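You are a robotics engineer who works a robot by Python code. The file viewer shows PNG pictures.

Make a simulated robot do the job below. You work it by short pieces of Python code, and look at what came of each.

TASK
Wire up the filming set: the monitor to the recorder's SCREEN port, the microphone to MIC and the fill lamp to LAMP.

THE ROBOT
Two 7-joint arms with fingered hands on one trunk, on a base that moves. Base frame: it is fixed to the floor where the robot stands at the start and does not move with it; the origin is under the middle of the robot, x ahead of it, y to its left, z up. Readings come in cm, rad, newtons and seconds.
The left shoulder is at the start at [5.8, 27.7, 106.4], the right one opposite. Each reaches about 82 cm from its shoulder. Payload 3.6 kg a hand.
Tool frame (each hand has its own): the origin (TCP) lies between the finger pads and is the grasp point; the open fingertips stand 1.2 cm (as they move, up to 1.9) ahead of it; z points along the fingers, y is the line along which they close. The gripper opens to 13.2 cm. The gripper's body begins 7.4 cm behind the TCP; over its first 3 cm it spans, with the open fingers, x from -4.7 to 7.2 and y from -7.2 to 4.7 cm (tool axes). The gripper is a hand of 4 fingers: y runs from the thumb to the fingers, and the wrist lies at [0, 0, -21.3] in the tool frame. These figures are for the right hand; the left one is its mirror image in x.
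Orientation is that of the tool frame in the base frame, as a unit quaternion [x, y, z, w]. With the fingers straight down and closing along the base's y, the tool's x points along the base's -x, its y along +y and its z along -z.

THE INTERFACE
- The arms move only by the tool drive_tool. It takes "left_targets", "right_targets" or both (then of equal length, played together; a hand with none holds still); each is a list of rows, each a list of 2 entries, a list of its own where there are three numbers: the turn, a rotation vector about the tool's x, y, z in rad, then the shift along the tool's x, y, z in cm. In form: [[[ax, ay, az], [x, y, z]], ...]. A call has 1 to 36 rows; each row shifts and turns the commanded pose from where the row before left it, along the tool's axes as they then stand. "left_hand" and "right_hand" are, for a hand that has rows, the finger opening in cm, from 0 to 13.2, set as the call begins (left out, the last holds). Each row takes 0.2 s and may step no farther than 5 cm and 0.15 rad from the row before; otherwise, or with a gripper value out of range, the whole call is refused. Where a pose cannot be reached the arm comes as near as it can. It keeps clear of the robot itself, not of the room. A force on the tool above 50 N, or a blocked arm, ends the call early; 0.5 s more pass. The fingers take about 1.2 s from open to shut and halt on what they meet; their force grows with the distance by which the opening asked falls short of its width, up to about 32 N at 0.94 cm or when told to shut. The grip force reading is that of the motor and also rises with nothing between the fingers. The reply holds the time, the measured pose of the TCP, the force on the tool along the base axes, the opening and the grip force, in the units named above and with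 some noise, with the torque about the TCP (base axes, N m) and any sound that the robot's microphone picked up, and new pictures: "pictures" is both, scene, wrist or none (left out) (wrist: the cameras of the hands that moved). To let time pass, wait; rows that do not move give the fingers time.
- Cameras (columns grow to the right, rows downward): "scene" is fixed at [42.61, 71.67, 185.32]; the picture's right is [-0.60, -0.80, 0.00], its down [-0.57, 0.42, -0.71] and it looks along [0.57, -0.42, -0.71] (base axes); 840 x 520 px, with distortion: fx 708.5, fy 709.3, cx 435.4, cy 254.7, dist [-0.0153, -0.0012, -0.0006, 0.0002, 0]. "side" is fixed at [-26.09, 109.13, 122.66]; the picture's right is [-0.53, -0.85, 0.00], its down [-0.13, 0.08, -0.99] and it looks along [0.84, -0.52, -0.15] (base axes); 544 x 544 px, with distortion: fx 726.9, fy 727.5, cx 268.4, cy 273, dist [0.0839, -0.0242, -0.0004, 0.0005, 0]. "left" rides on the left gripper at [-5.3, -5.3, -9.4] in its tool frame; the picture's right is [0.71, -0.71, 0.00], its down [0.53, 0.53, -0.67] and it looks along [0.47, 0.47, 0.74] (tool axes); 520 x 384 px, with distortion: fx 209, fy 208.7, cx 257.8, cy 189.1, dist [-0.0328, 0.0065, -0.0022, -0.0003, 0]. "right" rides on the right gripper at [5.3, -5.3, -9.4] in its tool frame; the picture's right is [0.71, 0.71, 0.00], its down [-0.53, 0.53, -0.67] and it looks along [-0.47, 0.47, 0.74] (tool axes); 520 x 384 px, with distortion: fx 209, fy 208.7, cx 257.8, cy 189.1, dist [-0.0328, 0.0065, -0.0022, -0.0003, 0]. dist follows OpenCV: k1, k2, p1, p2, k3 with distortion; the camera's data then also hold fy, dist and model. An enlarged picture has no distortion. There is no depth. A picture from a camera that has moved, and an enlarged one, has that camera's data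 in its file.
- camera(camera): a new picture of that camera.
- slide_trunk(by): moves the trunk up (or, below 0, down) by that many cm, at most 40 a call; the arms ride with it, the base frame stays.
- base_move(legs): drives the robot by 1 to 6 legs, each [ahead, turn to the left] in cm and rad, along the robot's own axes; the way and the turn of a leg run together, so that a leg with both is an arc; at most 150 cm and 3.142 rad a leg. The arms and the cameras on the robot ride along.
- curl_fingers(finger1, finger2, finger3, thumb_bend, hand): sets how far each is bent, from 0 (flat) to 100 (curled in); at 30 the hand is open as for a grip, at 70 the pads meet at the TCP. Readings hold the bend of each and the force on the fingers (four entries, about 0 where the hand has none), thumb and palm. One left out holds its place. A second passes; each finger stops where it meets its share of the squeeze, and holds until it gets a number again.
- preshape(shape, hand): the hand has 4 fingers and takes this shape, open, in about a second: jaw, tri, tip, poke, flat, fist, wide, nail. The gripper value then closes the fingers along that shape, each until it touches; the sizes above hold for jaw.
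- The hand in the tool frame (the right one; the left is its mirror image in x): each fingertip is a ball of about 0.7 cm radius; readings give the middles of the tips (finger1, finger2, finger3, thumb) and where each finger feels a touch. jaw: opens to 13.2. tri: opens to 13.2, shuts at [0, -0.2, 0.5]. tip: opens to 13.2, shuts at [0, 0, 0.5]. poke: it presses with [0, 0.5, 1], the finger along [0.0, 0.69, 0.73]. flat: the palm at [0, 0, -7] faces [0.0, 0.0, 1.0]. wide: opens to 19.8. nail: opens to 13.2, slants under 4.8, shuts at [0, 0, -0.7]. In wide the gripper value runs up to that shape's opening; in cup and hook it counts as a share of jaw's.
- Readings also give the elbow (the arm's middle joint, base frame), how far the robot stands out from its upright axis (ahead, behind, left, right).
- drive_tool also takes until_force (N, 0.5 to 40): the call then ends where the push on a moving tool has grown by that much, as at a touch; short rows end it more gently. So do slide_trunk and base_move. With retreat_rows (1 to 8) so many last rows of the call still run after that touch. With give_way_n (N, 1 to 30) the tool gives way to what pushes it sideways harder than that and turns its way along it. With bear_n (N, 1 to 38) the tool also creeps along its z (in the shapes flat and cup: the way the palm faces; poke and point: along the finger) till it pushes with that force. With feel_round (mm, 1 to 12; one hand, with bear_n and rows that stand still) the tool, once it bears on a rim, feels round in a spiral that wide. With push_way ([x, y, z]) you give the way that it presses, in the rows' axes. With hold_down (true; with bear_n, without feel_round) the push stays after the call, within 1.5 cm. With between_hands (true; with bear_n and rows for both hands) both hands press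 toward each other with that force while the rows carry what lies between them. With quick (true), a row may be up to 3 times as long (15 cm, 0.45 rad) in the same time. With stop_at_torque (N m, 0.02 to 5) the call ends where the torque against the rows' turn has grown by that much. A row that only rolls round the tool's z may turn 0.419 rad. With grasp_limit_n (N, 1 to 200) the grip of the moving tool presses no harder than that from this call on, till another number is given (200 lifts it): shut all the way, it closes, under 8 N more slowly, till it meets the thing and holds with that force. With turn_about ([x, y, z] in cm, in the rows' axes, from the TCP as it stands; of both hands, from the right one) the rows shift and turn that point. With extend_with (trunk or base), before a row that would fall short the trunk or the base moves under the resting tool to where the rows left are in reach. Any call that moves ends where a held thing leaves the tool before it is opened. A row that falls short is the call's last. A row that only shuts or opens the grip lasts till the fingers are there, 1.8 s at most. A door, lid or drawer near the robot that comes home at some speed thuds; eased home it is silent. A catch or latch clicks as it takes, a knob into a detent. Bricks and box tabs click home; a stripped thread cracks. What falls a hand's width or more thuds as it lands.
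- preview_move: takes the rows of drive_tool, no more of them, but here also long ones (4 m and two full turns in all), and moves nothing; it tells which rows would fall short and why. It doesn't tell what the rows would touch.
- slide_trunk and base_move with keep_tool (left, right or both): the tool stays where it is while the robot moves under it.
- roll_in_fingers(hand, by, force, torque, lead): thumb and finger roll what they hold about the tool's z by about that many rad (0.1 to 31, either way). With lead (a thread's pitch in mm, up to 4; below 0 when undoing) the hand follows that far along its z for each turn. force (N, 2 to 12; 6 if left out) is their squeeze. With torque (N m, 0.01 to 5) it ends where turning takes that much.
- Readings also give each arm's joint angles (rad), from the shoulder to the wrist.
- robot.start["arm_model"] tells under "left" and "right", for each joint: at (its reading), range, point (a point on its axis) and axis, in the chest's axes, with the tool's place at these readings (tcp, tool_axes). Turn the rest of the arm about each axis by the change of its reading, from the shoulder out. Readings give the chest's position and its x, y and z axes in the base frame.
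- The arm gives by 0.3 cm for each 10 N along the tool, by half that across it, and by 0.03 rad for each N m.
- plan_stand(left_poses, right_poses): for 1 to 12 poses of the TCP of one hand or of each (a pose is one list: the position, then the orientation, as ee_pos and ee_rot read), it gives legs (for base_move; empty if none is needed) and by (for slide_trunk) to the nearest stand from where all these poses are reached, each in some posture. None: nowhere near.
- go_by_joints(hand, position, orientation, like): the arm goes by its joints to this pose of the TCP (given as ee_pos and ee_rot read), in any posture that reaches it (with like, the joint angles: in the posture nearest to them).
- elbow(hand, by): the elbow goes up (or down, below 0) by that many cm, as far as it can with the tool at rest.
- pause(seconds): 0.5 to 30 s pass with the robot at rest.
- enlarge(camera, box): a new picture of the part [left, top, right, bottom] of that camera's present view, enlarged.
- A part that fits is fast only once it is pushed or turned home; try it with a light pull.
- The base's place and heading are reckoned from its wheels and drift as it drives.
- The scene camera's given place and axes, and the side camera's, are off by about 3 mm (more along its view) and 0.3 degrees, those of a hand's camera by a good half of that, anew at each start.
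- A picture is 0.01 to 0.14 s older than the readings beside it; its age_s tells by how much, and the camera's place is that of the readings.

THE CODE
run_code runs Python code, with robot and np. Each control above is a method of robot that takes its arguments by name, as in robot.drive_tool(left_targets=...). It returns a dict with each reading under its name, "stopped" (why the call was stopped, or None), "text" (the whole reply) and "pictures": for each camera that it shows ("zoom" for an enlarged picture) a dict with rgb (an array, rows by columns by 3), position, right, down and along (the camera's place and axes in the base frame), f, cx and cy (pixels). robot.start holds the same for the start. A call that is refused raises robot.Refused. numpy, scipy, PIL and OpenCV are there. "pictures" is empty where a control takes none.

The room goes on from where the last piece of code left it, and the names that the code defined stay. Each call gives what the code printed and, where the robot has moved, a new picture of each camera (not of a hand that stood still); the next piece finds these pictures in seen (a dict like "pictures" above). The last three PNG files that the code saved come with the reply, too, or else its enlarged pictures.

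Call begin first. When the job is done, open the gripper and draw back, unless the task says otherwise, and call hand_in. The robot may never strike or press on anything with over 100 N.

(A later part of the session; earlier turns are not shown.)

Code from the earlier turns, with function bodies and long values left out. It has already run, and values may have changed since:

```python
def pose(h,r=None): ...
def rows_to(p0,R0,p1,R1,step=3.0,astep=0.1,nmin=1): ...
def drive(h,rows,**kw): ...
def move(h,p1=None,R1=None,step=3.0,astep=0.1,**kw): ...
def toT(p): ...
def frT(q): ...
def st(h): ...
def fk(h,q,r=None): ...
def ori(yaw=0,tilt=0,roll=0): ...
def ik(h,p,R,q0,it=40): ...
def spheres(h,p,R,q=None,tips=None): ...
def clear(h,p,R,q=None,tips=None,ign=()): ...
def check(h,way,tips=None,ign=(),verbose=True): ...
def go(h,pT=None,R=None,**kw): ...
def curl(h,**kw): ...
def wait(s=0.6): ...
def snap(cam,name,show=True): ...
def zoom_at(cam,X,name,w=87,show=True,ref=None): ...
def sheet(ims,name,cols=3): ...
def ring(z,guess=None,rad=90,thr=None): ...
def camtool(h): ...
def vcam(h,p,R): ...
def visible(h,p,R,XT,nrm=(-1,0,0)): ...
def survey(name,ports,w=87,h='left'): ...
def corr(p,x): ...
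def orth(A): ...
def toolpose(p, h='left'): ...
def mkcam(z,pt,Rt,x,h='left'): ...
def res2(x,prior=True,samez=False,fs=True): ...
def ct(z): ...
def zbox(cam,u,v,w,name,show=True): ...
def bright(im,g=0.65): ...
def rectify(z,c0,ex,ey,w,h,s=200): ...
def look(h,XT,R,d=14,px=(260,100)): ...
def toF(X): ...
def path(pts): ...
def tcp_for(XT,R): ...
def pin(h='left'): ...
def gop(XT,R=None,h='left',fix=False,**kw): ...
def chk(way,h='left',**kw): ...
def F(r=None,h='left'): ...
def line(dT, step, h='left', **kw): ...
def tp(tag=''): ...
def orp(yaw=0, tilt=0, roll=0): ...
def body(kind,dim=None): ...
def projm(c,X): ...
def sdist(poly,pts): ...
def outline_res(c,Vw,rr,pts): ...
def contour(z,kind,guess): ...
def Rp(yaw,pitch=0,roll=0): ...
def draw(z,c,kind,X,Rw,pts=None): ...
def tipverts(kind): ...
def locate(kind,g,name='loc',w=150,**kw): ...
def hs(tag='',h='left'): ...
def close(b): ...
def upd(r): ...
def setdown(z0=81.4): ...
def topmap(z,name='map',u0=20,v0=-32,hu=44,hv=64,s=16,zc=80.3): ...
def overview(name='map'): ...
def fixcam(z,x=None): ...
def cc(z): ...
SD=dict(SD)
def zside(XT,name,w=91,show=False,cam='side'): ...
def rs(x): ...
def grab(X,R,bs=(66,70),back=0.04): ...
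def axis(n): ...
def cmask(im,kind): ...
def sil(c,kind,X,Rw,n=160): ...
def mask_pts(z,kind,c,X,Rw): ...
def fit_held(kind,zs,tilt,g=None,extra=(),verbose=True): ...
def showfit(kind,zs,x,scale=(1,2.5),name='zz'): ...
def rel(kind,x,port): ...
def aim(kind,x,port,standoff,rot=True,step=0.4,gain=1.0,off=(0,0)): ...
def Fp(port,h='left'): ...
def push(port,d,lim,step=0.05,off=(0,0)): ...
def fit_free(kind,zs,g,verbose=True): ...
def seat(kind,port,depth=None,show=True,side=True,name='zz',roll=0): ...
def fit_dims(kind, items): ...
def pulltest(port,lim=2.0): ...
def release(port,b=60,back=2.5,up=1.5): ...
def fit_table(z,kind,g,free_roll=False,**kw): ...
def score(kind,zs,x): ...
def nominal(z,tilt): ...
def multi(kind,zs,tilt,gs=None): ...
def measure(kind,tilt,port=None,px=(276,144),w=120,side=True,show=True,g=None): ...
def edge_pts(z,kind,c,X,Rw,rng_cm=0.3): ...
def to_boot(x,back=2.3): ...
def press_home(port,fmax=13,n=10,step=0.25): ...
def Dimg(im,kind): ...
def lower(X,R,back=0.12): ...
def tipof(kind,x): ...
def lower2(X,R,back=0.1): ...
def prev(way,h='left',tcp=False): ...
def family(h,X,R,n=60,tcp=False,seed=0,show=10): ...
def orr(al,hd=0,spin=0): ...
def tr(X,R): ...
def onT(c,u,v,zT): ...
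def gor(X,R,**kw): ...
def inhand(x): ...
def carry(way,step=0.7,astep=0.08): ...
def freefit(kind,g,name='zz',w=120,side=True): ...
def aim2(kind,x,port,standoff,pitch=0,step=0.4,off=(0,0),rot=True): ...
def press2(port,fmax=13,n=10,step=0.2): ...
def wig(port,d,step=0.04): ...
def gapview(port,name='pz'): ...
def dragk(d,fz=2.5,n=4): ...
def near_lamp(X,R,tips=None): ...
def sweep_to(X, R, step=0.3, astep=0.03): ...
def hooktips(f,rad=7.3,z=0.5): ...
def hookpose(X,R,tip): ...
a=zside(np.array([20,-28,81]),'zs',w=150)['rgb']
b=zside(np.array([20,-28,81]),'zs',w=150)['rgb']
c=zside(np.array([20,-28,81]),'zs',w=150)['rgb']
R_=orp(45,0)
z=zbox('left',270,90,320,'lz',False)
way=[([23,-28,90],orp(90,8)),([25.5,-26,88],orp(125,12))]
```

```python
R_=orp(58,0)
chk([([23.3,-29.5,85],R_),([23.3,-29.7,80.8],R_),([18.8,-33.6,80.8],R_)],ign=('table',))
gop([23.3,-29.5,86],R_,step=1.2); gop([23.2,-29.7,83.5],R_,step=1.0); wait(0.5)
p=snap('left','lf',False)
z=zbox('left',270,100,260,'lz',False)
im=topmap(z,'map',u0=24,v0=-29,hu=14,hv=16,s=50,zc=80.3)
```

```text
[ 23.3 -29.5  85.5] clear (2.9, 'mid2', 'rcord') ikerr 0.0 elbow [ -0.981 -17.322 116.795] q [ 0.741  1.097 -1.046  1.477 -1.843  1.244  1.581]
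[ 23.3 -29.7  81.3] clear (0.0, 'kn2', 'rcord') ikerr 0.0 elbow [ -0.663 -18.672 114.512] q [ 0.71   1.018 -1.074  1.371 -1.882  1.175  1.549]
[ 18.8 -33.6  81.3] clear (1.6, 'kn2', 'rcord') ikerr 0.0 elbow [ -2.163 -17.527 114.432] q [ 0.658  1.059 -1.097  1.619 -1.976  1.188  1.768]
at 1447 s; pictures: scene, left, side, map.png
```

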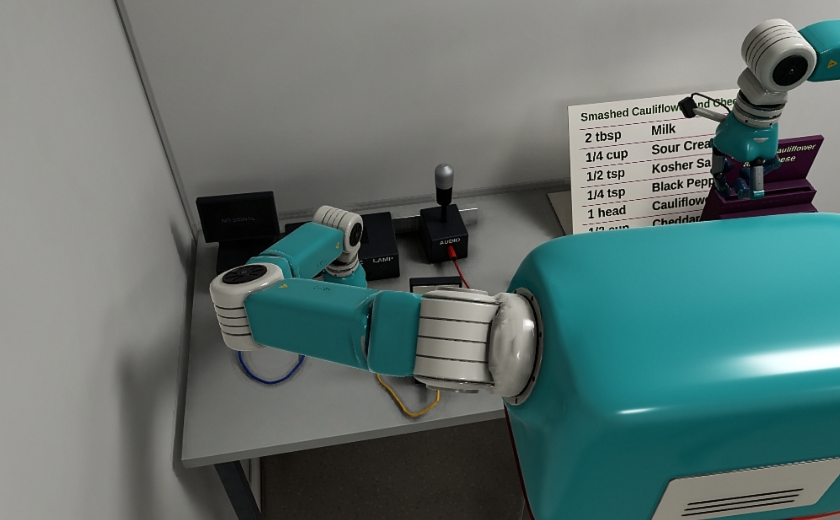

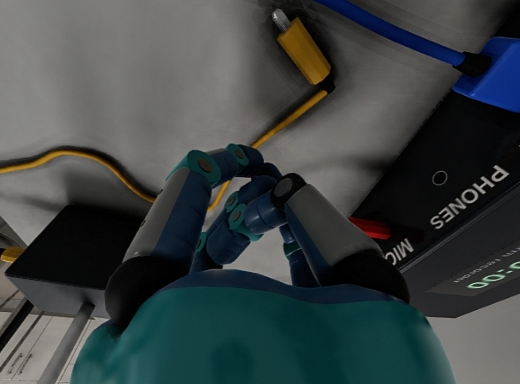

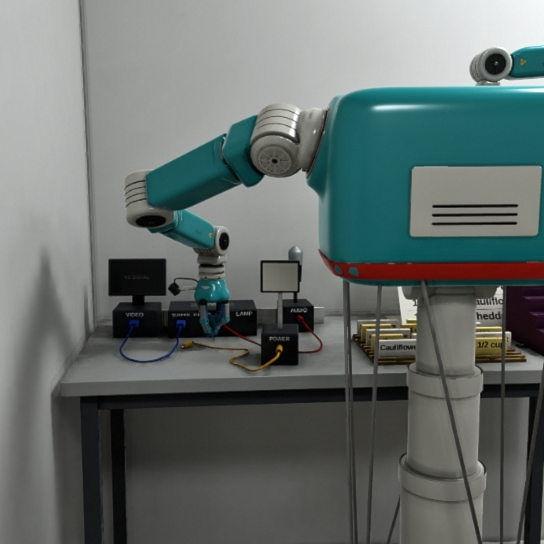

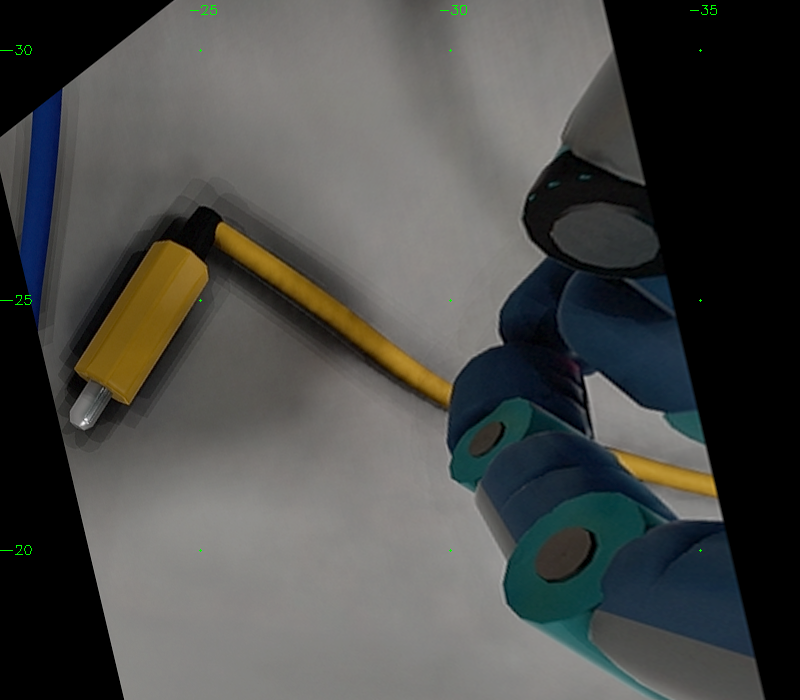

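```python
R_=orp(60,3)
gop([23.2,-29.8,81.8],R_,step=0.6); wait(0.5); hs()
r=line([0,0,-1.3],0.05,until_force=2); wait(0.5); hs('touch')
dragk([0,0,0],fz=2.3,n=2)
dragk([-3.6,-4.0,0],fz=2.3,n=6)
a=zside(np.array([18,-31,81]),'zs',w=150,show=True)['rgb']
```

```text
pin [ 23.109 -29.884  81.901] F [ 0.2 -0.2 -0. ] bend [71.0, 86.0, 72.0, 100.0] tips [-0.53, -0.04, 0.44] [0.35, 0.02, 0.34] ff [0.0, 0.0, 0.0, 0.0, 0.0, 0.0] touch None
touch pin [ 23.06  -29.831  80.781] F [ 0.3 -0.   1.7] bend [71.0, 86.0, 72.0, 100.0] tips [-0.53, -0.04, 0.44] [0.35, 0.02, 0.34] ff [0.1, 0.0, 0.0, 0.1, 0.1, 0.0] touch None
0 pin [ 23.055 -29.823  80.781] F [ 0.5 -0.4  2.3] bend [71.0, 86.0, 72.0, 100.0] tips [-0.53, -0.04, 0.44] [0.35, 0.02, 0.34] ff [0.0, 0.0, 0.0, 0.0, 0.0, 0.1] touch None
1 pin [ 23.055 -29.823  80.781] F [ 1.2 -0.7  2.5] bend [71.0, 86.0, 72.0, 100.0] tips [-0.53, -0.04, 0.44] [0.35, 0.02, 0.34] ff [0.0, 0.0, 0.0, 0.1, 0.0, 0.1] touch None
0 pin [ 22.492 -30.622  80.751] F [0.8 0.9 2.8] bend [71.0, 86.0, 72.0, 100.0] tips [-0.53, -0.04, 0.44] [0.35, 0.02, 0.34] ff [0.0, 0.1, 0.0, 0.0, 0.0, 0.0] touch None
1 pin [ 21.881 -31.268  80.791] F [1.6 0.7 2.7] bend [71.0, 86.0, 72.0, 100.0] tips [-0.53, -0.04, 0.44] [0.35, 0.02, 0.34] ff [0.1, 0.0, 0.0, 0.0, 0.1, 0.0] touch None
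2 pin [ 21.17  -31.852  80.651] F [1.1 1.3 3.5] bend [71.0, 86.0, 72.0, 100.0] tips [-0.53, -0.04, 0.44] [0.35, 0.02, 0.34] ff [0.0, 0.0, 0.1, 0.0, 0.0, 0.1] touch None
3 pin [ 20.697 -32.527  80.681] F [1.3 1.3 3.1] bend [71.0, 86.0, 72.0, 100.0] tips [-0.53, -0.04, 0.44] [0.35, 0.02, 0.34] ff [0.0, 0.0, 0.0, 0.0, 0.1, 0.0] touch None
4 pin [ 20.029 -33.19   80.711] F [1.7 1.6 2.7] bend [71.0, 86.0, 72.0, 100.0] tips [-0.53, -0.04, 0.44] [0.35, 0.02, 0.34] ff [0.1, 0.0, 0.0, 0.1, 0.0, 0.0] touch None
5 pin [ 19.449 -33.808  80.781] F [1.1 2.  2.6] bend [71.0, 86.0, 72.0, 100.0] tips [-0.53, -0.04, 0.44] [0.35, 0.02, 0.34] ff [0.0, 0.1, 0.1, 0.1, 0.1, 0.1] touch None
at 1467 s; pictures: scene, left, side, zs.png
```

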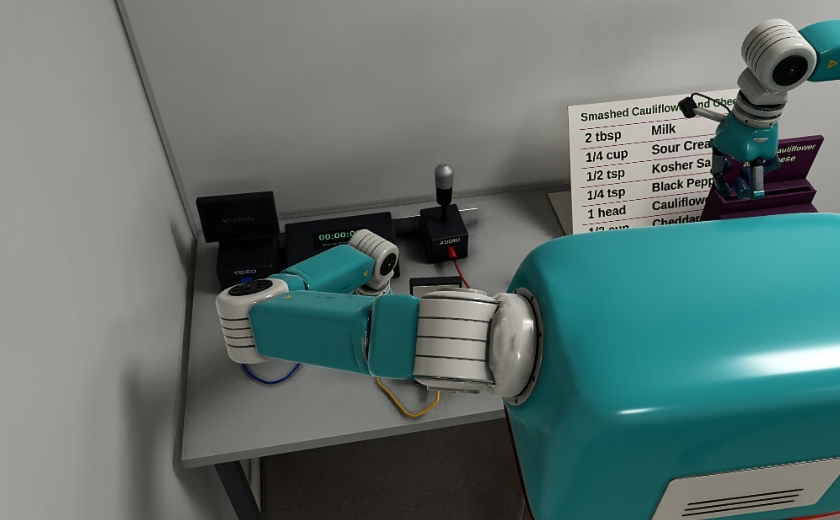

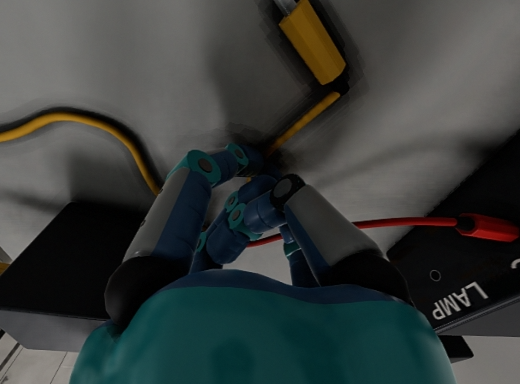

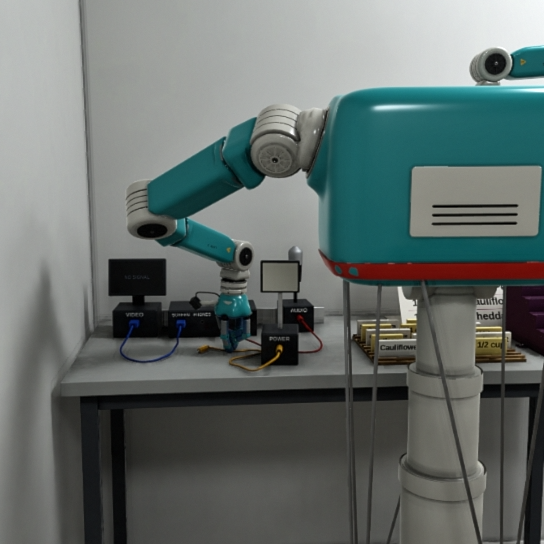

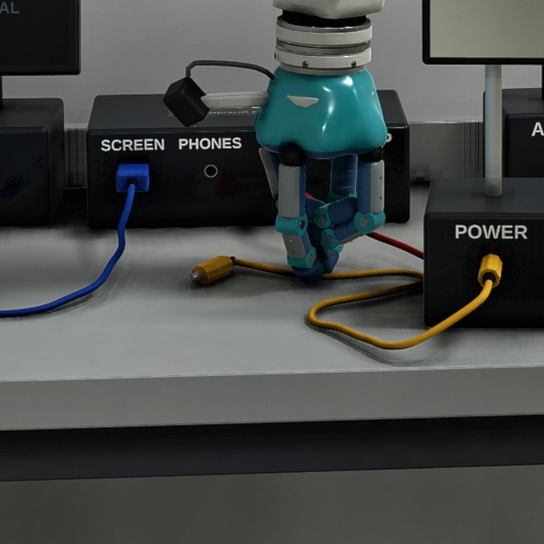

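```python
wait(30)
dragk([1.8,0.7,0],fz=2.0,n=3)
a=zside(np.array([20,-28,81]),'zs',w=150)['rgb']
line([0,0,0.5],0.02); wait(1.0); hs('rel')
b=zside(np.array([20,-28,81]),'zs',w=150)['rgb']
line([0,0,1.0],0.05); wait(1.0)
c=zside(np.array([20,-28,81]),'zs',w=150)['rgb']
sheet([a[140:420],b[140:420],c[140:420]],'seq')
```

```text
0 pin [ 19.925 -33.707  80.821] F [-0.7  0.4  1.6] bend [71.0, 86.0, 72.0, 100.0] tips [-0.62, 0.06, 0.37] [0.44, 0.03, 0.3] ff [0.0, 0.0, 0.1, 0.1, 0.0, 0.0] touch None
1 pin [ 20.682 -33.471  80.701] F [-1.2 -0.4  2.1] bend [71.0, 86.0, 72.0, 100.0] tips [-0.62, 0.06, 0.37] [0.29, -0.02, 0.26] ff [0.0, 0.0, 0.0, 0.1, 0.1, 0.0] touch None
2 pin [ 21.094 -33.223  80.771] F [-1.5 -0.2  2.2] bend [71.0, 86.0, 72.0, 100.0] tips [-0.62, 0.06, 0.37] [0.29, -0.02, 0.26] ff [0.0, 0.0, 0.0, 0.0, 0.1, 0.0] touch None
rel pin [ 21.171 -33.262  81.171] F [-0.1 -0.1  0.2] bend [71.0, 86.0, 72.0, 100.0] tips [-0.57, -0.09, 0.43] [0.4, -0.01, 0.23] ff [0.0, 0.0, 0.0, 0.0, 0.1, 0.0] touch None
at 1514 s; pictures: scene, left, side, seq.png
```

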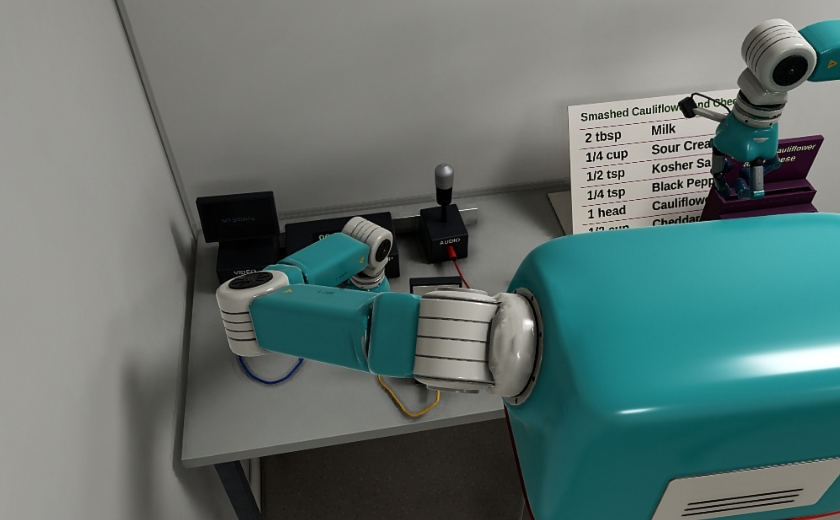

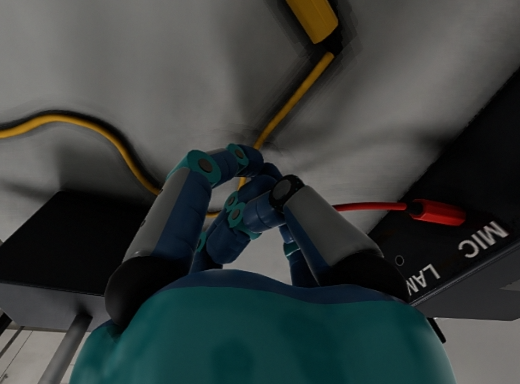

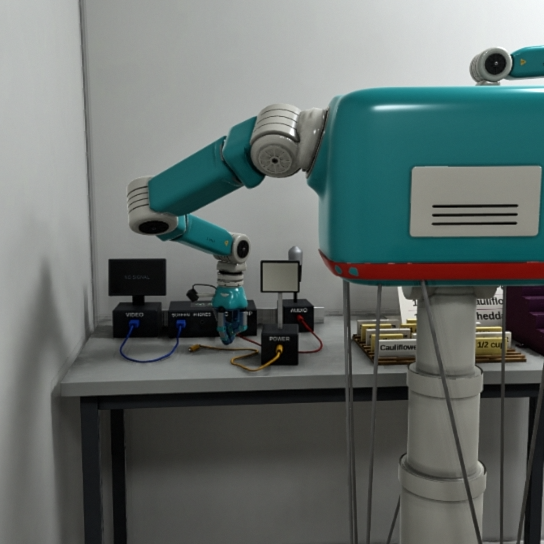

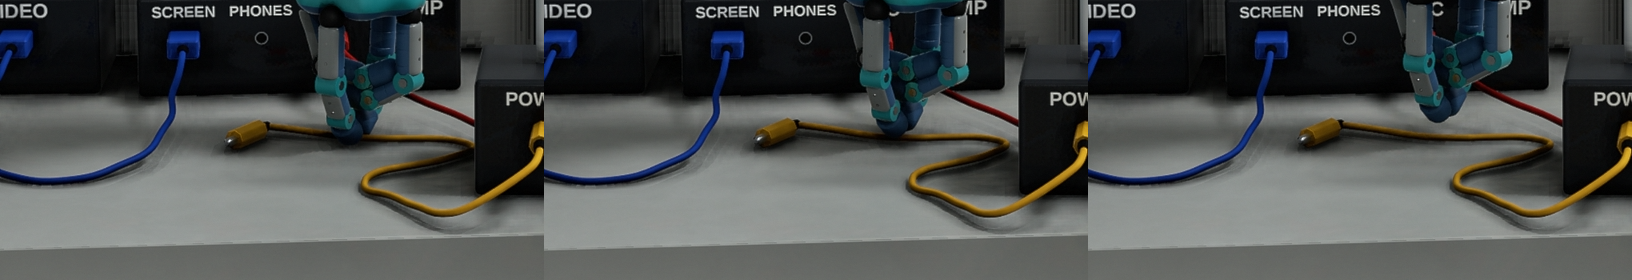

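```python
line([0,0,3],0.6)
way=[([22,-29,88],orp(100,8)),([22.5,-27,85.5],orp(140,16))]
chk(way)
for X,R in way: gop(X,R,step=1.2)
close(60); wait(0.5); st('left')
X=onT(cc(SD),195,347,80.6); print(X)
g,im=locate('y',(21.8,-25.7,147),free_roll=True)
x_=freefit('y',np.array([g[0],g[1],80.62,g[2],0,g[3]]),w=120)
```

```text
[ 22.012 -29.069  88.495] clear (4.1, 'mid2', 'rcord') ikerr 0.0 elbow [ -1.158 -17.091 117.011] q [ 0.732  1.105 -0.973  1.599 -1.966  1.444  2.423]
[ 22.606 -27.089  85.981] clear (3.8, 'mid2', 'bcord') ikerr 0.0 elbow [  1.342 -20.462 114.613] q [ 0.771  0.952 -0.96   1.285 -1.955  1.589  2.934]
60 pin [ 22.641 -26.976  85.39 ] F [-0.1  0.2 -0.1] bend [61.0, 86.0, 61.0, 100.0] tips [-2.31, 0.09, 0.49] [2.2, 0.05, 0.58] ff [0.0, 0.1, 0.1, 0.1, 0.0, 0.1] touch None
left T [ 22.747 -27.065  85.87 ] elbow [  1.687 -20.329 115.27 ] F [-0.281  0.756 -0.5  ] q [ 0.778  0.958 -0.976  1.283 -1.944  1.58   2.929]
[ 22.419 -25.686  80.6  ]
plug [ 21.326 -25.499 147.868 -16.845] res 0.24
plug [ 21.321 -25.473  80.657 148.012   0.337 -20.33   -0.001  -0.035   0.004] [160, 144]
plug [ 21.32  -25.474  80.658 148.027   0.36  -20.351  -0.001  -0.033   0.   ] [160, 144]
pin rel plug [-1.914 -1.143  4.659]
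at 1521 s; pictures: scene, left, side, zz.png
```

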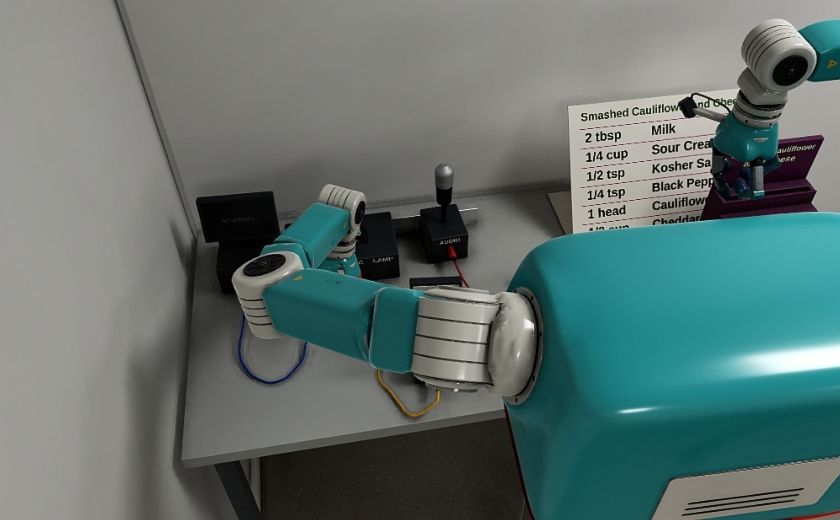

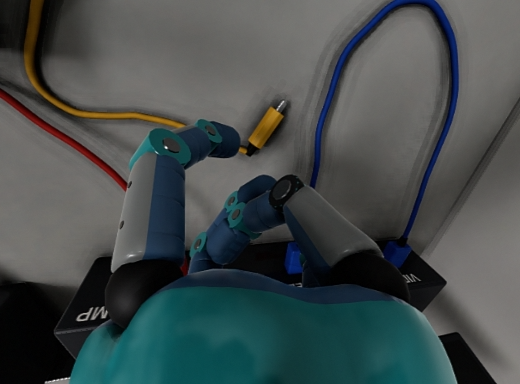

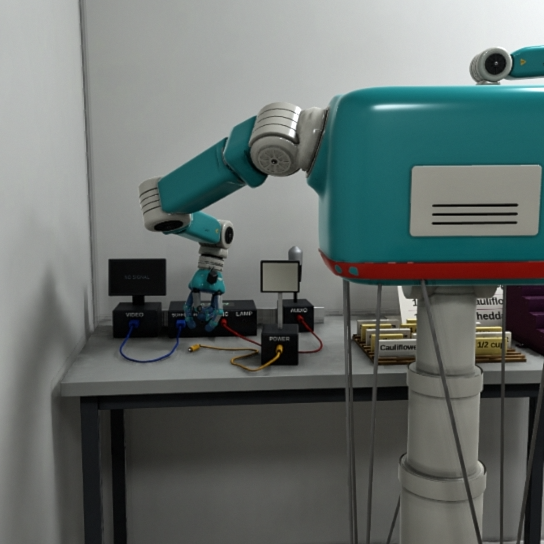

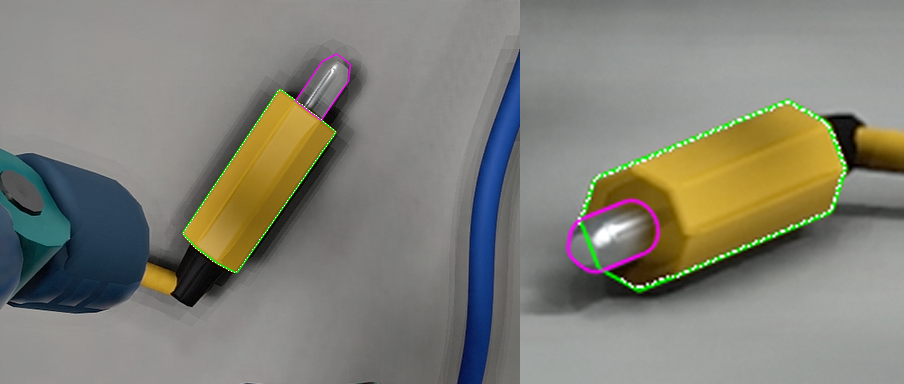

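```python
p=snap('left','lf',False)
z=zbox('left',340,100,260,'lz',False)
im=topmap(z,'map',u0=19,v0=-20,hu=16,hv=18,s=48,zc=80.3)
G=np.array([21.32,-25.5]); R_=orp(143,17)
chk([([G[0],G[1],81.9],R_),([G[0],G[1],80.9],R_)],ign=('table',))
prev([([G[0],G[1],81.9],R_),([G[0],G[1],80.9],R_)])
```

```text
[ 21.437 -25.588  82.378] clear (-0.2, 'mid2', 'bcord') ikerr 0.0 elbow [  0.835 -20.826 113.323] q [ 0.732  0.924 -0.991  1.197 -1.965  1.518  2.932]
[ 21.437 -25.588  81.378] clear (-0.6, 'kn2', 'bcord') ikerr 0.0 elbow [  0.918 -21.244 112.837] q [ 0.728  0.905 -0.998  1.165 -1.974  1.498  2.921]
2 rows: every row is in reach
left fingertips at the last pose, as now bent (base frame): [[118.9, 35.0, 80.9], [121.1, 35.8, 83.6], [123.1, 37.0, 80.9], [122.5, 32.8, 84.3]]
at 1521 s; pictures: scene, side, map.png
```

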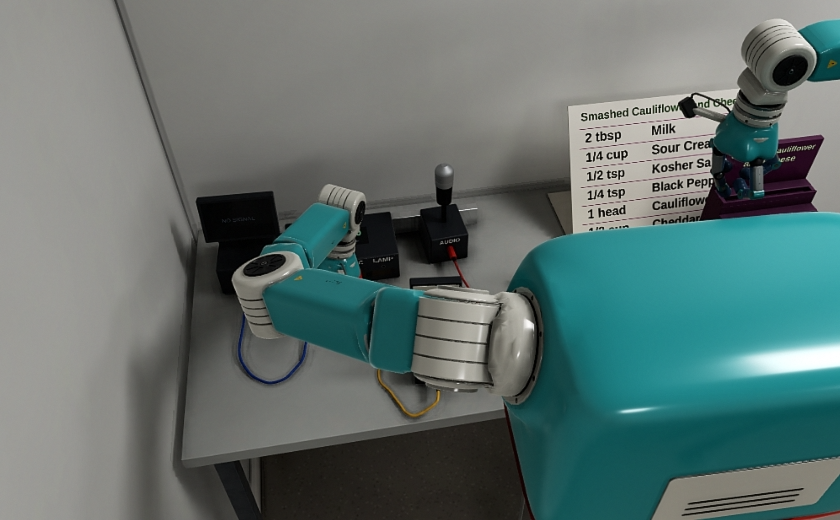

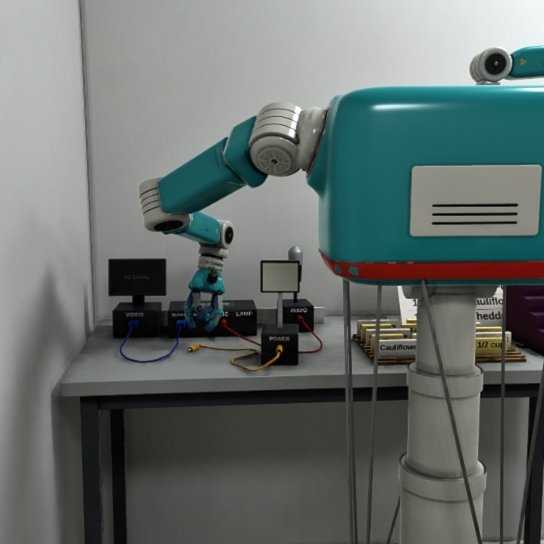

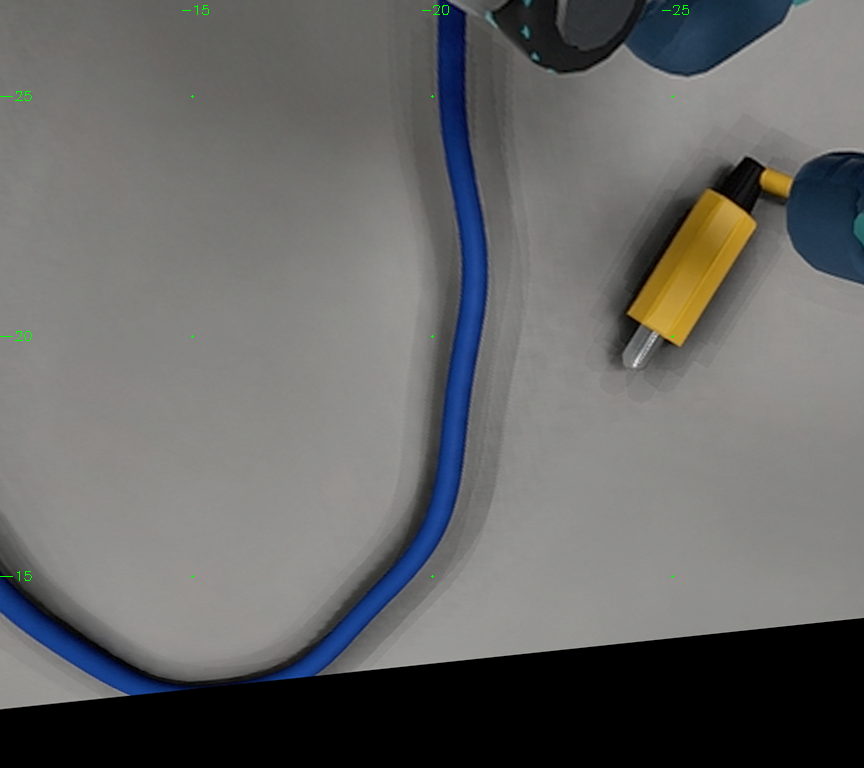

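```python
close(62)
gop([G[0],G[1],83.0],R_,step=1.0)
lower2(G,R_,back=0.1)
x_=freefit('y',np.array([G[0],G[1],80.62,148,0,-20.]),w=120)
```

```text
62 pin [ 22.641 -26.976  85.39 ] F [0.1 0.1 0. ] bend [62.0, 86.0, 62.0, 100.0] tips [-2.01, 0.01, 0.57] [1.94, -0.03, 0.49] ff [0.0, 0.0, 0.0, 0.1, 0.0, 0.0] touch None
63 pin [ 21.167 -25.424  81.363] F [ 0.1 -0.2 -0.2] bend [63.0, 86.0, 63.0, 100.0] tips [-1.84, 0.05, 0.51] [1.74, 0.01, 0.55] ff [0.1, 0.0, 0.0, 0.1, 0.1, 0.1] touch None
STOPPED: stopped in row 14 (left hand): the force on the tool changed by as much as was asked; the comma
table pin [ 21.203 -25.427  80.843] F [0.5 0.3 2.9] bend [62.0, 86.0, 62.0, 100.0] tips [-1.88, -0.05, 0.47] [1.82, 0.0, 0.48] ff [1.7, 0.1, 0.6, 0.0, 0.1, 0.1] touch [[-1.78, 0.46, 1.15], None, [1.82, 0.38, 1.29], None]
STOPPED: stopped in row 1 (left hand): the held thing left the tool; the commanded pose is now the measu
clear pin [ 21.164 -25.525  80.913] F [-0.  -0.2 -0.3] bend [63.0, 86.0, 63.0, 100.0] tips [-1.78, 0.05, 0.49] [1.83, 0.02, 0.53] ff [0.0, 0.0, 0.0, 0.0, 0.0, 0.1] touch None
plug [ 21.382 -25.48   80.646 148.336   0.909 -21.874  -0.006   0.002  -0.014] [114, 95]
plug [ 21.387 -25.479  80.644 148.325   0.903 -21.842  -0.008   0.004  -0.019] [113, 95]
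pin rel plug [0.055 0.025 0.363]
at 1532 s; pictures: scene, left, side, zz.png
```

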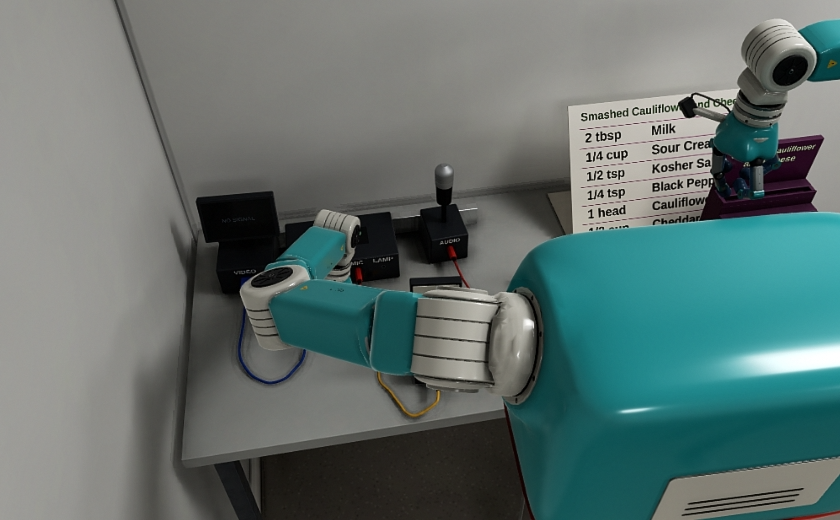

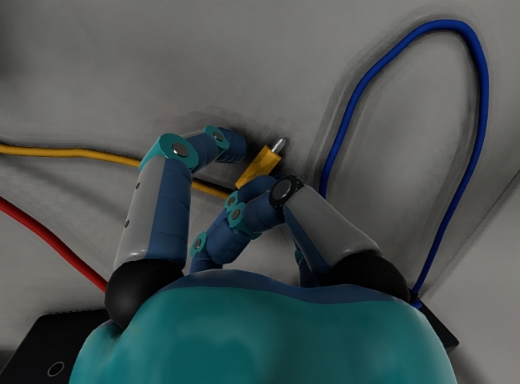

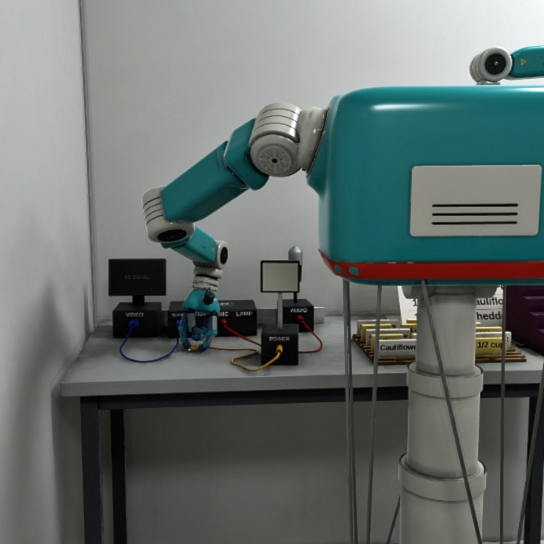

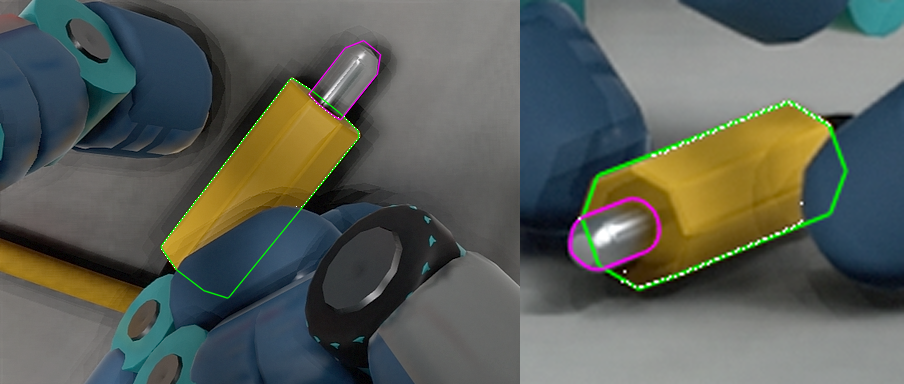

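```python
line([0,0,-0.04],0.04); wait(0.5); hs()
for b in (65,67,68): close(b)
x0=x_.copy()
x_=freefit('y',x0[:6],w=120)
```

```text
pin [ 21.113 -25.428  80.903] F [ 0.  -0.5  0.3] bend [63.0, 86.0, 63.0, 100.0] tips [-1.95, -0.05, 0.48] [1.83, 0.02, 0.53] ff [0.0, 0.0, 0.0, 0.0, 0.1, 0.0] touch None
65 pin [ 21.118 -25.437  80.913] F [-0.3 -0.3  0.1] bend [65.0, 86.0, 65.0, 100.0] tips [-1.47, -0.02, 0.43] [1.52, 0.0, 0.52] ff [0.1, 0.0, 0.0, 0.0, 0.0, 0.0] touch None
67 pin [ 21.136 -25.428  80.943] F [0.  0.2 0.4] bend [66.0, 86.0, 67.0, 100.0] tips [-1.28, -0.02, 0.6] [1.11, -0.01, 0.61] ff [1.1, 0.0, 1.4, 0.0, 0.0, 0.1] touch [[-0.67, 0.02, 0.68], None, [0.6, 0.04, 0.65], None]
68 pin [ 21.104 -25.433  80.903] F [ 0.  -0.4  1.8] bend [67.0, 86.0, 69.0, 100.0] tips [-1.36, 0.04, 0.51] [0.97, -0.07, 0.58] ff [4.8, 0.0, 4.9, 0.1, 0.0, 0.1] touch [[-0.76, -0.04, 0.58], None, [0.54, 0.08, 0.65], None]
plug [ 21.106 -25.794  80.664 147.591   0.123 -31.005   0.006   0.006   0.031] [95, 56]
plug [ 21.1   -25.806  80.67  147.616   0.139 -31.034   0.011   0.017   0.031] [95, 56]
pin rel plug [ 0.062 -0.327  0.086]
at 1536 s; pictures: scene, side, zz.png
```

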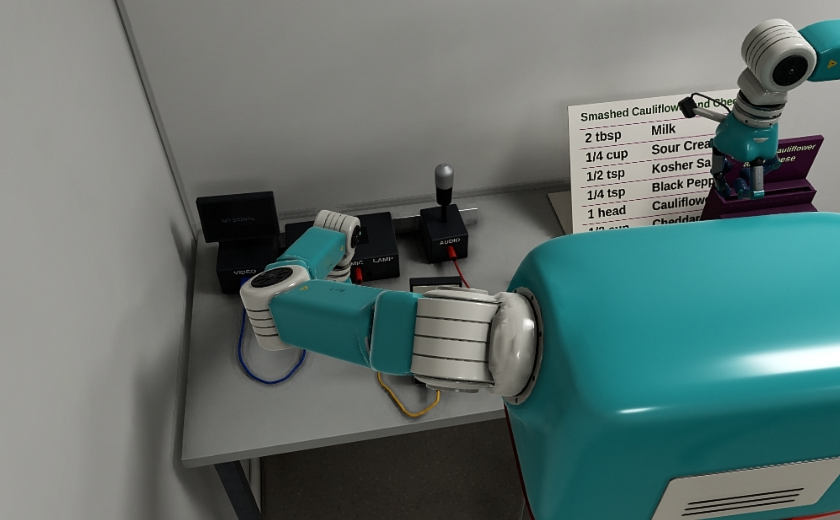

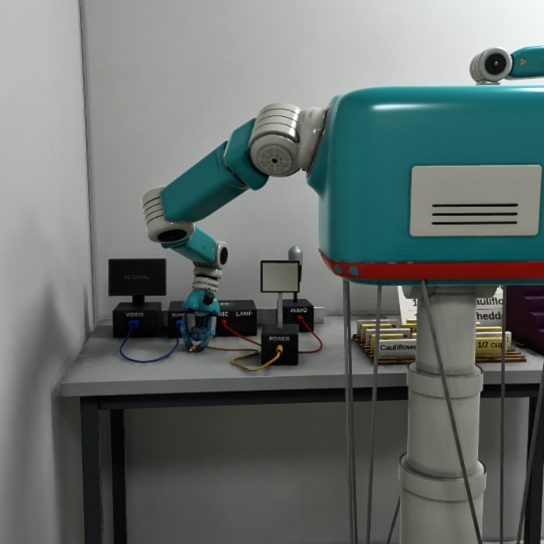

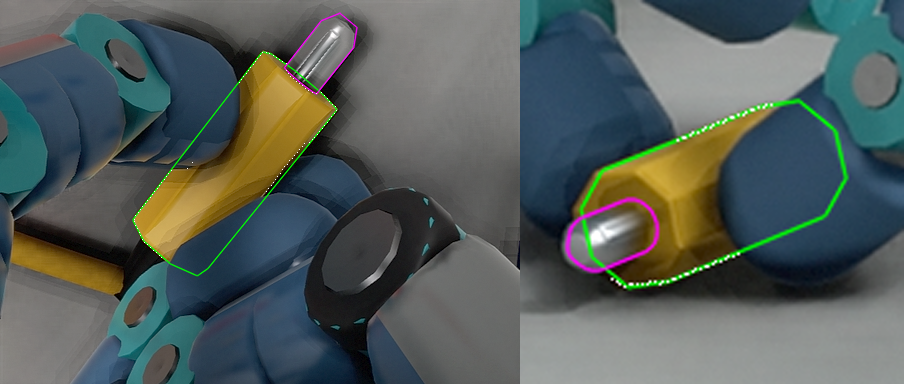

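```python
r=line([0,0,0.4],0.1); wait(1.0); hs('l1')
r=line([0,0,0.6],0.15); wait(2.0); hs('l2')
g=np.r_[x_[:3]+[0,0,1.0],147,0,-40]
x_=freefit('y',g,w=120); inhand(x_)
```

```text
l1 pin [ 21.043 -25.487  81.273] F [-0.2  0.   0.1] bend [67.0, 86.0, 69.0, 100.0] tips [-1.36, 0.04, 0.51] [0.97, -0.07, 0.58] ff [4.8, 0.0, 4.6, 0.0, 0.0, 0.0] touch [[-0.74, -0.02, 0.61], None, [0.36, 0.03, 0.61], None]
l2 pin [ 21.086 -25.658  81.873] F [ 0.2  0.  -0.1] bend [67.0, 86.0, 69.0, 100.0] tips [-1.36, 0.04, 0.51] [0.97, -0.07, 0.58] ff [4.8, 0.1, 4.6, 0.0, 0.0, 0.1] touch [[-0.74, 0.01, 0.62], None, [0.43, 0.12, 0.63], None]
plug [ 21.107 -25.794  81.684 146.746  -0.471 -25.832  -0.002  -0.039   0.001] [94, 58]
plug [ 21.106 -25.793  81.684 146.755  -0.462 -25.831  -0.001  -0.04    0.003] [94, 58]
pin rel plug [ 0.072 -0.347  0.147]
plug centre in tool [-0.243  0.171  0.743] rel. tips [-0.048  0.186  0.198]
at 1542 s; pictures: scene, left, side, zz.png
```

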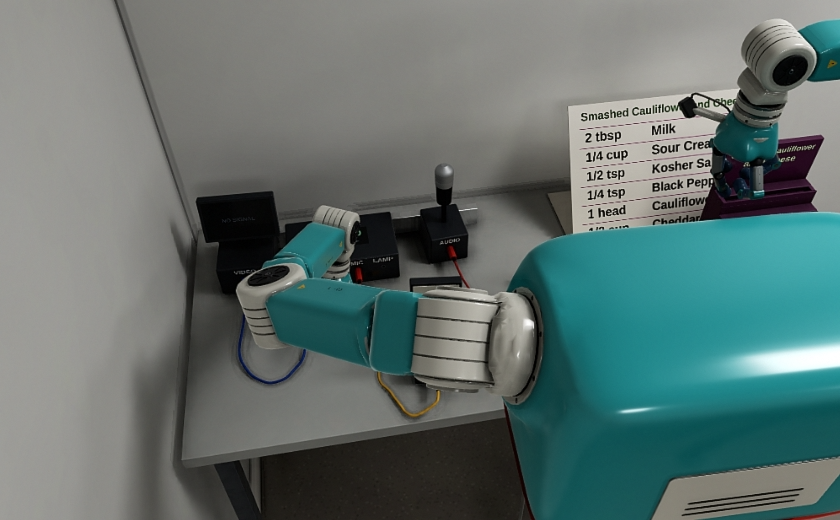

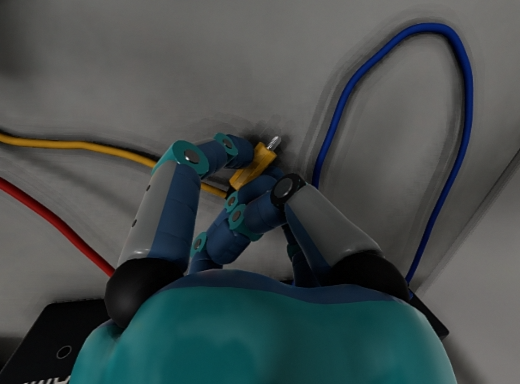

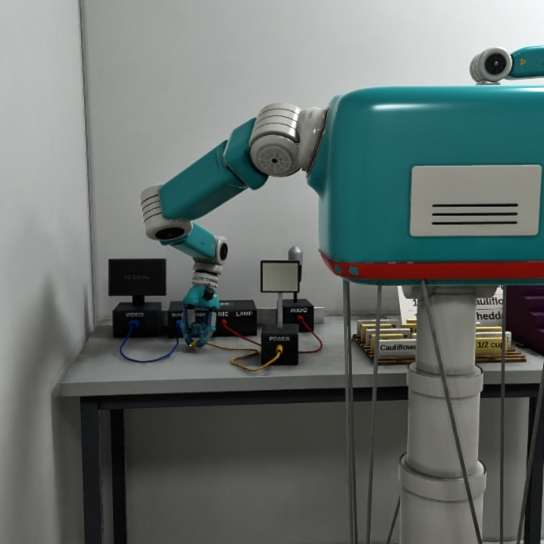

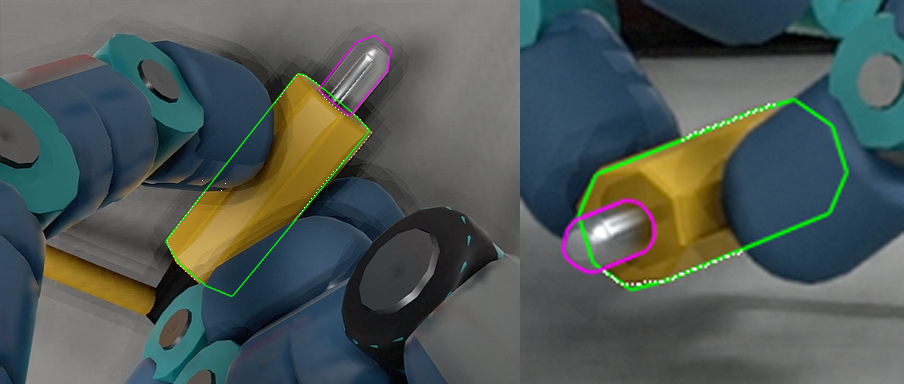

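```python
way=[([19,-25.5,82.2],orp(132,17)),([15.3,-23.5,82.2],orp(115,17)),([14.6,-18.8,82.2],orp(104,17))]
chk(way,ign=('table',))
ok=carry(way,step=0.5,astep=0.05); wait(0.5); print(ok); st('left')
x_=measure('y',17,side=True); inhand(x_)
p=snap('left','lf',False)
z=zbox('left',270,140,260,'lz',False)
im=topmap(z,'map',u0=15,v0=-19,hu=12,hv=14,s=56,zc=80.3)
```

```text
[ 19.098 -25.609  82.678] clear (1.6, 'kn2', 'bcord') ikerr 0.0 elbow [ -0.948 -18.754 114.016] q [ 0.685  1.005 -1.018  1.389 -2.     1.5    2.867]
[ 15.362 -23.632  82.678] clear (2.7, 'kn2', 'bcord') ikerr 0.0 elbow [ -4.156 -15.609 115.729] q [ 0.601  1.145 -1.057  1.616 -2.068  1.418  2.704]
[ 14.635 -18.942  82.678] clear (4.5, 'kn2', 'bcord') ikerr 0.0 elbow [ -6.221 -13.764 117.61 ] q [ 0.555  1.248 -1.071  1.625 -2.082  1.297  2.471]
c pin [ 19.084 -25.307  82.242] F [-0.1 -0.5  0.6] bend [67.0, 86.0, 69.0, 100.0] tips [-1.36, 0.04, 0.51] [0.97, -0.07, 0.58] ff [4.6, 0.0, 4.5, 0.0, 0.1, 0.1] touch [[-0.79, 0.0, 0.62], None, [0.33, 0.12, 0.65], None]
c pin [ 15.334 -23.533  82.132] F [-0.2  0.6 -0.2] bend [67.0, 86.0, 69.0, 100.0] tips [-1.36, 0.04, 0.51] [0.97, -0.07, 0.58] ff [4.7, 0.1, 4.5, 0.0, 0.1, 0.0] touch [[-0.8, -0.01, 0.62], None, [0.41, 0.05, 0.59], None]
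c pin [ 14.498 -18.81   82.332] F [-0.6 -0.1  0.5] bend [67.0, 86.0, 69.0, 100.0] tips [-1.36, 0.04, 0.51] [0.97, -0.07, 0.58] ff [4.8, 0.1, 4.5, 0.1, 0.1, 0.0] touch [[-0.83, -0.04, 0.64], None, [0.46, 0.18, 0.59], None]
True
left T [ 14.555 -18.996  82.8  ] elbow [ -6.626 -13.868 117.74 ] F [ 1.196  0.735 -0.6  ] q [ 0.545  1.257 -1.058  1.639 -2.084  1.3    2.475]
plug [ 14.369 -19.097  82.06  108.151   1.435  13.534   0.014   0.079   0.075] score 166 nominal [ 14.394 -18.852  82.202 104.116  -0.091  -0.18 ]
plug centre in tool [-0.246  0.156  0.713] rel. tips [-0.051  0.171  0.168]
at 1548 s; pictures: scene, left, side, zz.png, map.png
```

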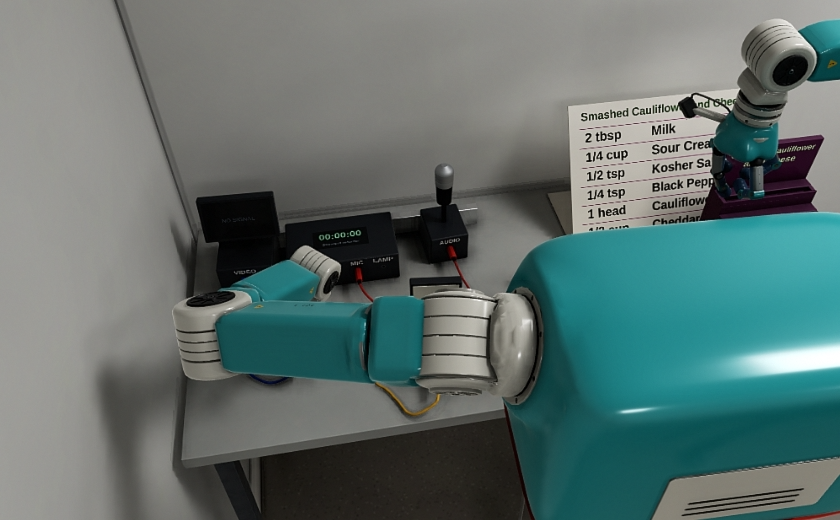

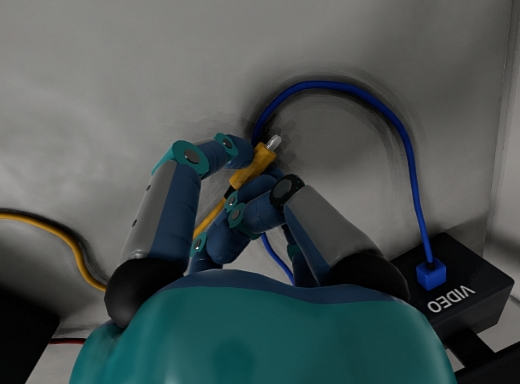

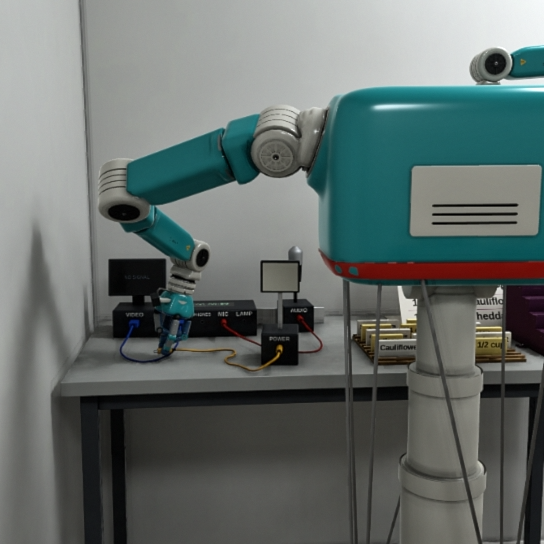

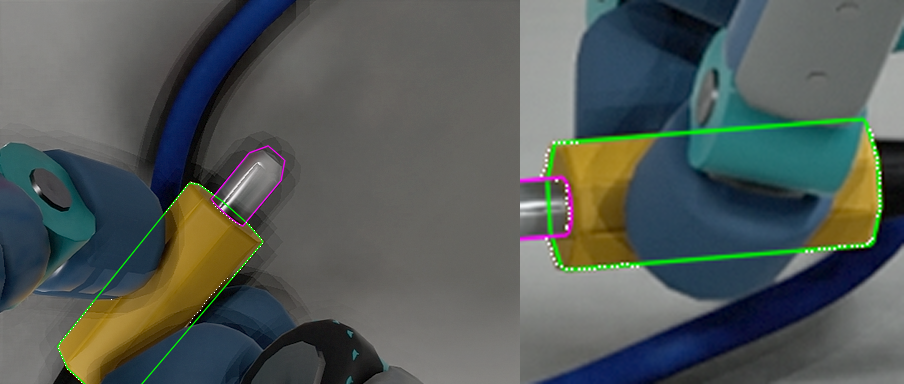

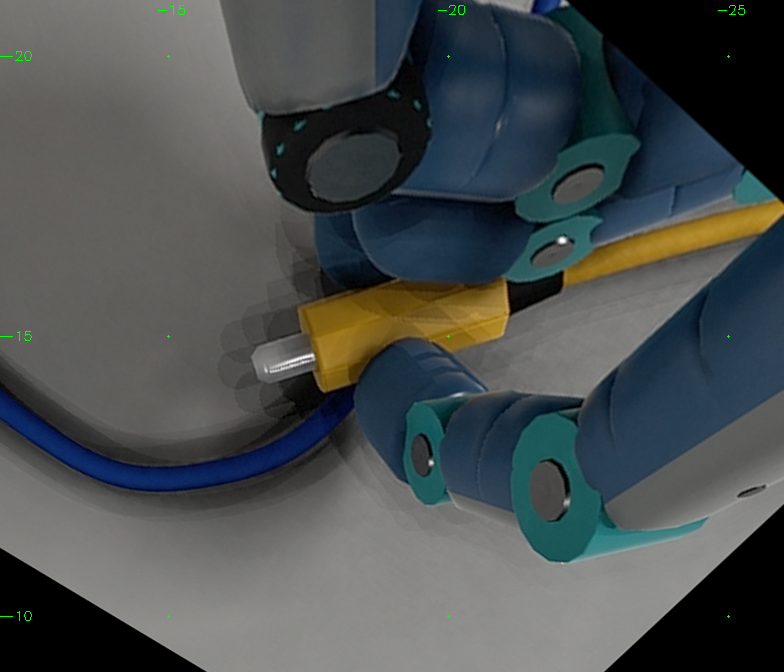

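```python
line([0.12,0.15,-0.5],0.15); wait(0.5); hs()
r=line([0,0,-0.7],0.03,until_force=1.2); wait(0.5); hs('rest')
x1=measure('y',17,side=True); inhand(x1)
```

```text
pin [ 14.464 -18.659  81.852] F [ 0.3 -0.3 -0.6] bend [67.0, 86.0, 69.0, 100.0] tips [-1.36, 0.04, 0.51] [0.97, -0.07, 0.58] ff [4.8, 0.0, 4.4, 0.1, 0.0, 0.0] touch [[-0.78, 0.1, 0.66], None, [0.39, 0.06, 0.68], None]
STOPPED: stopped in row 22 (left hand): the force on the tool changed by as much as was asked; the comma
rest pin [ 14.764 -18.604  81.262] F [ 0.3 -0.4  1.6] bend [67.0, 86.0, 70.0, 100.0] tips [-1.36, 0.04, 0.51] [0.78, 0.1, 0.42] ff [5.3, 0.0, 5.2, 0.1, 0.1, 0.1] touch [[-0.83, 0.01, 0.61], None, [0.39, 0.14, 0.54], None]
plug [ 14.502 -18.965  81.02  107.503  -0.009  12.843   0.022   0.108   0.077] score 155 nominal [ 14.477 -18.793  81.191 104.111  -0.04   -0.182]
plug centre in tool [-0.26   0.168  0.683] rel. tips [0.03  0.098 0.218]
at 1555 s; pictures: scene, left, side, zz.png
```

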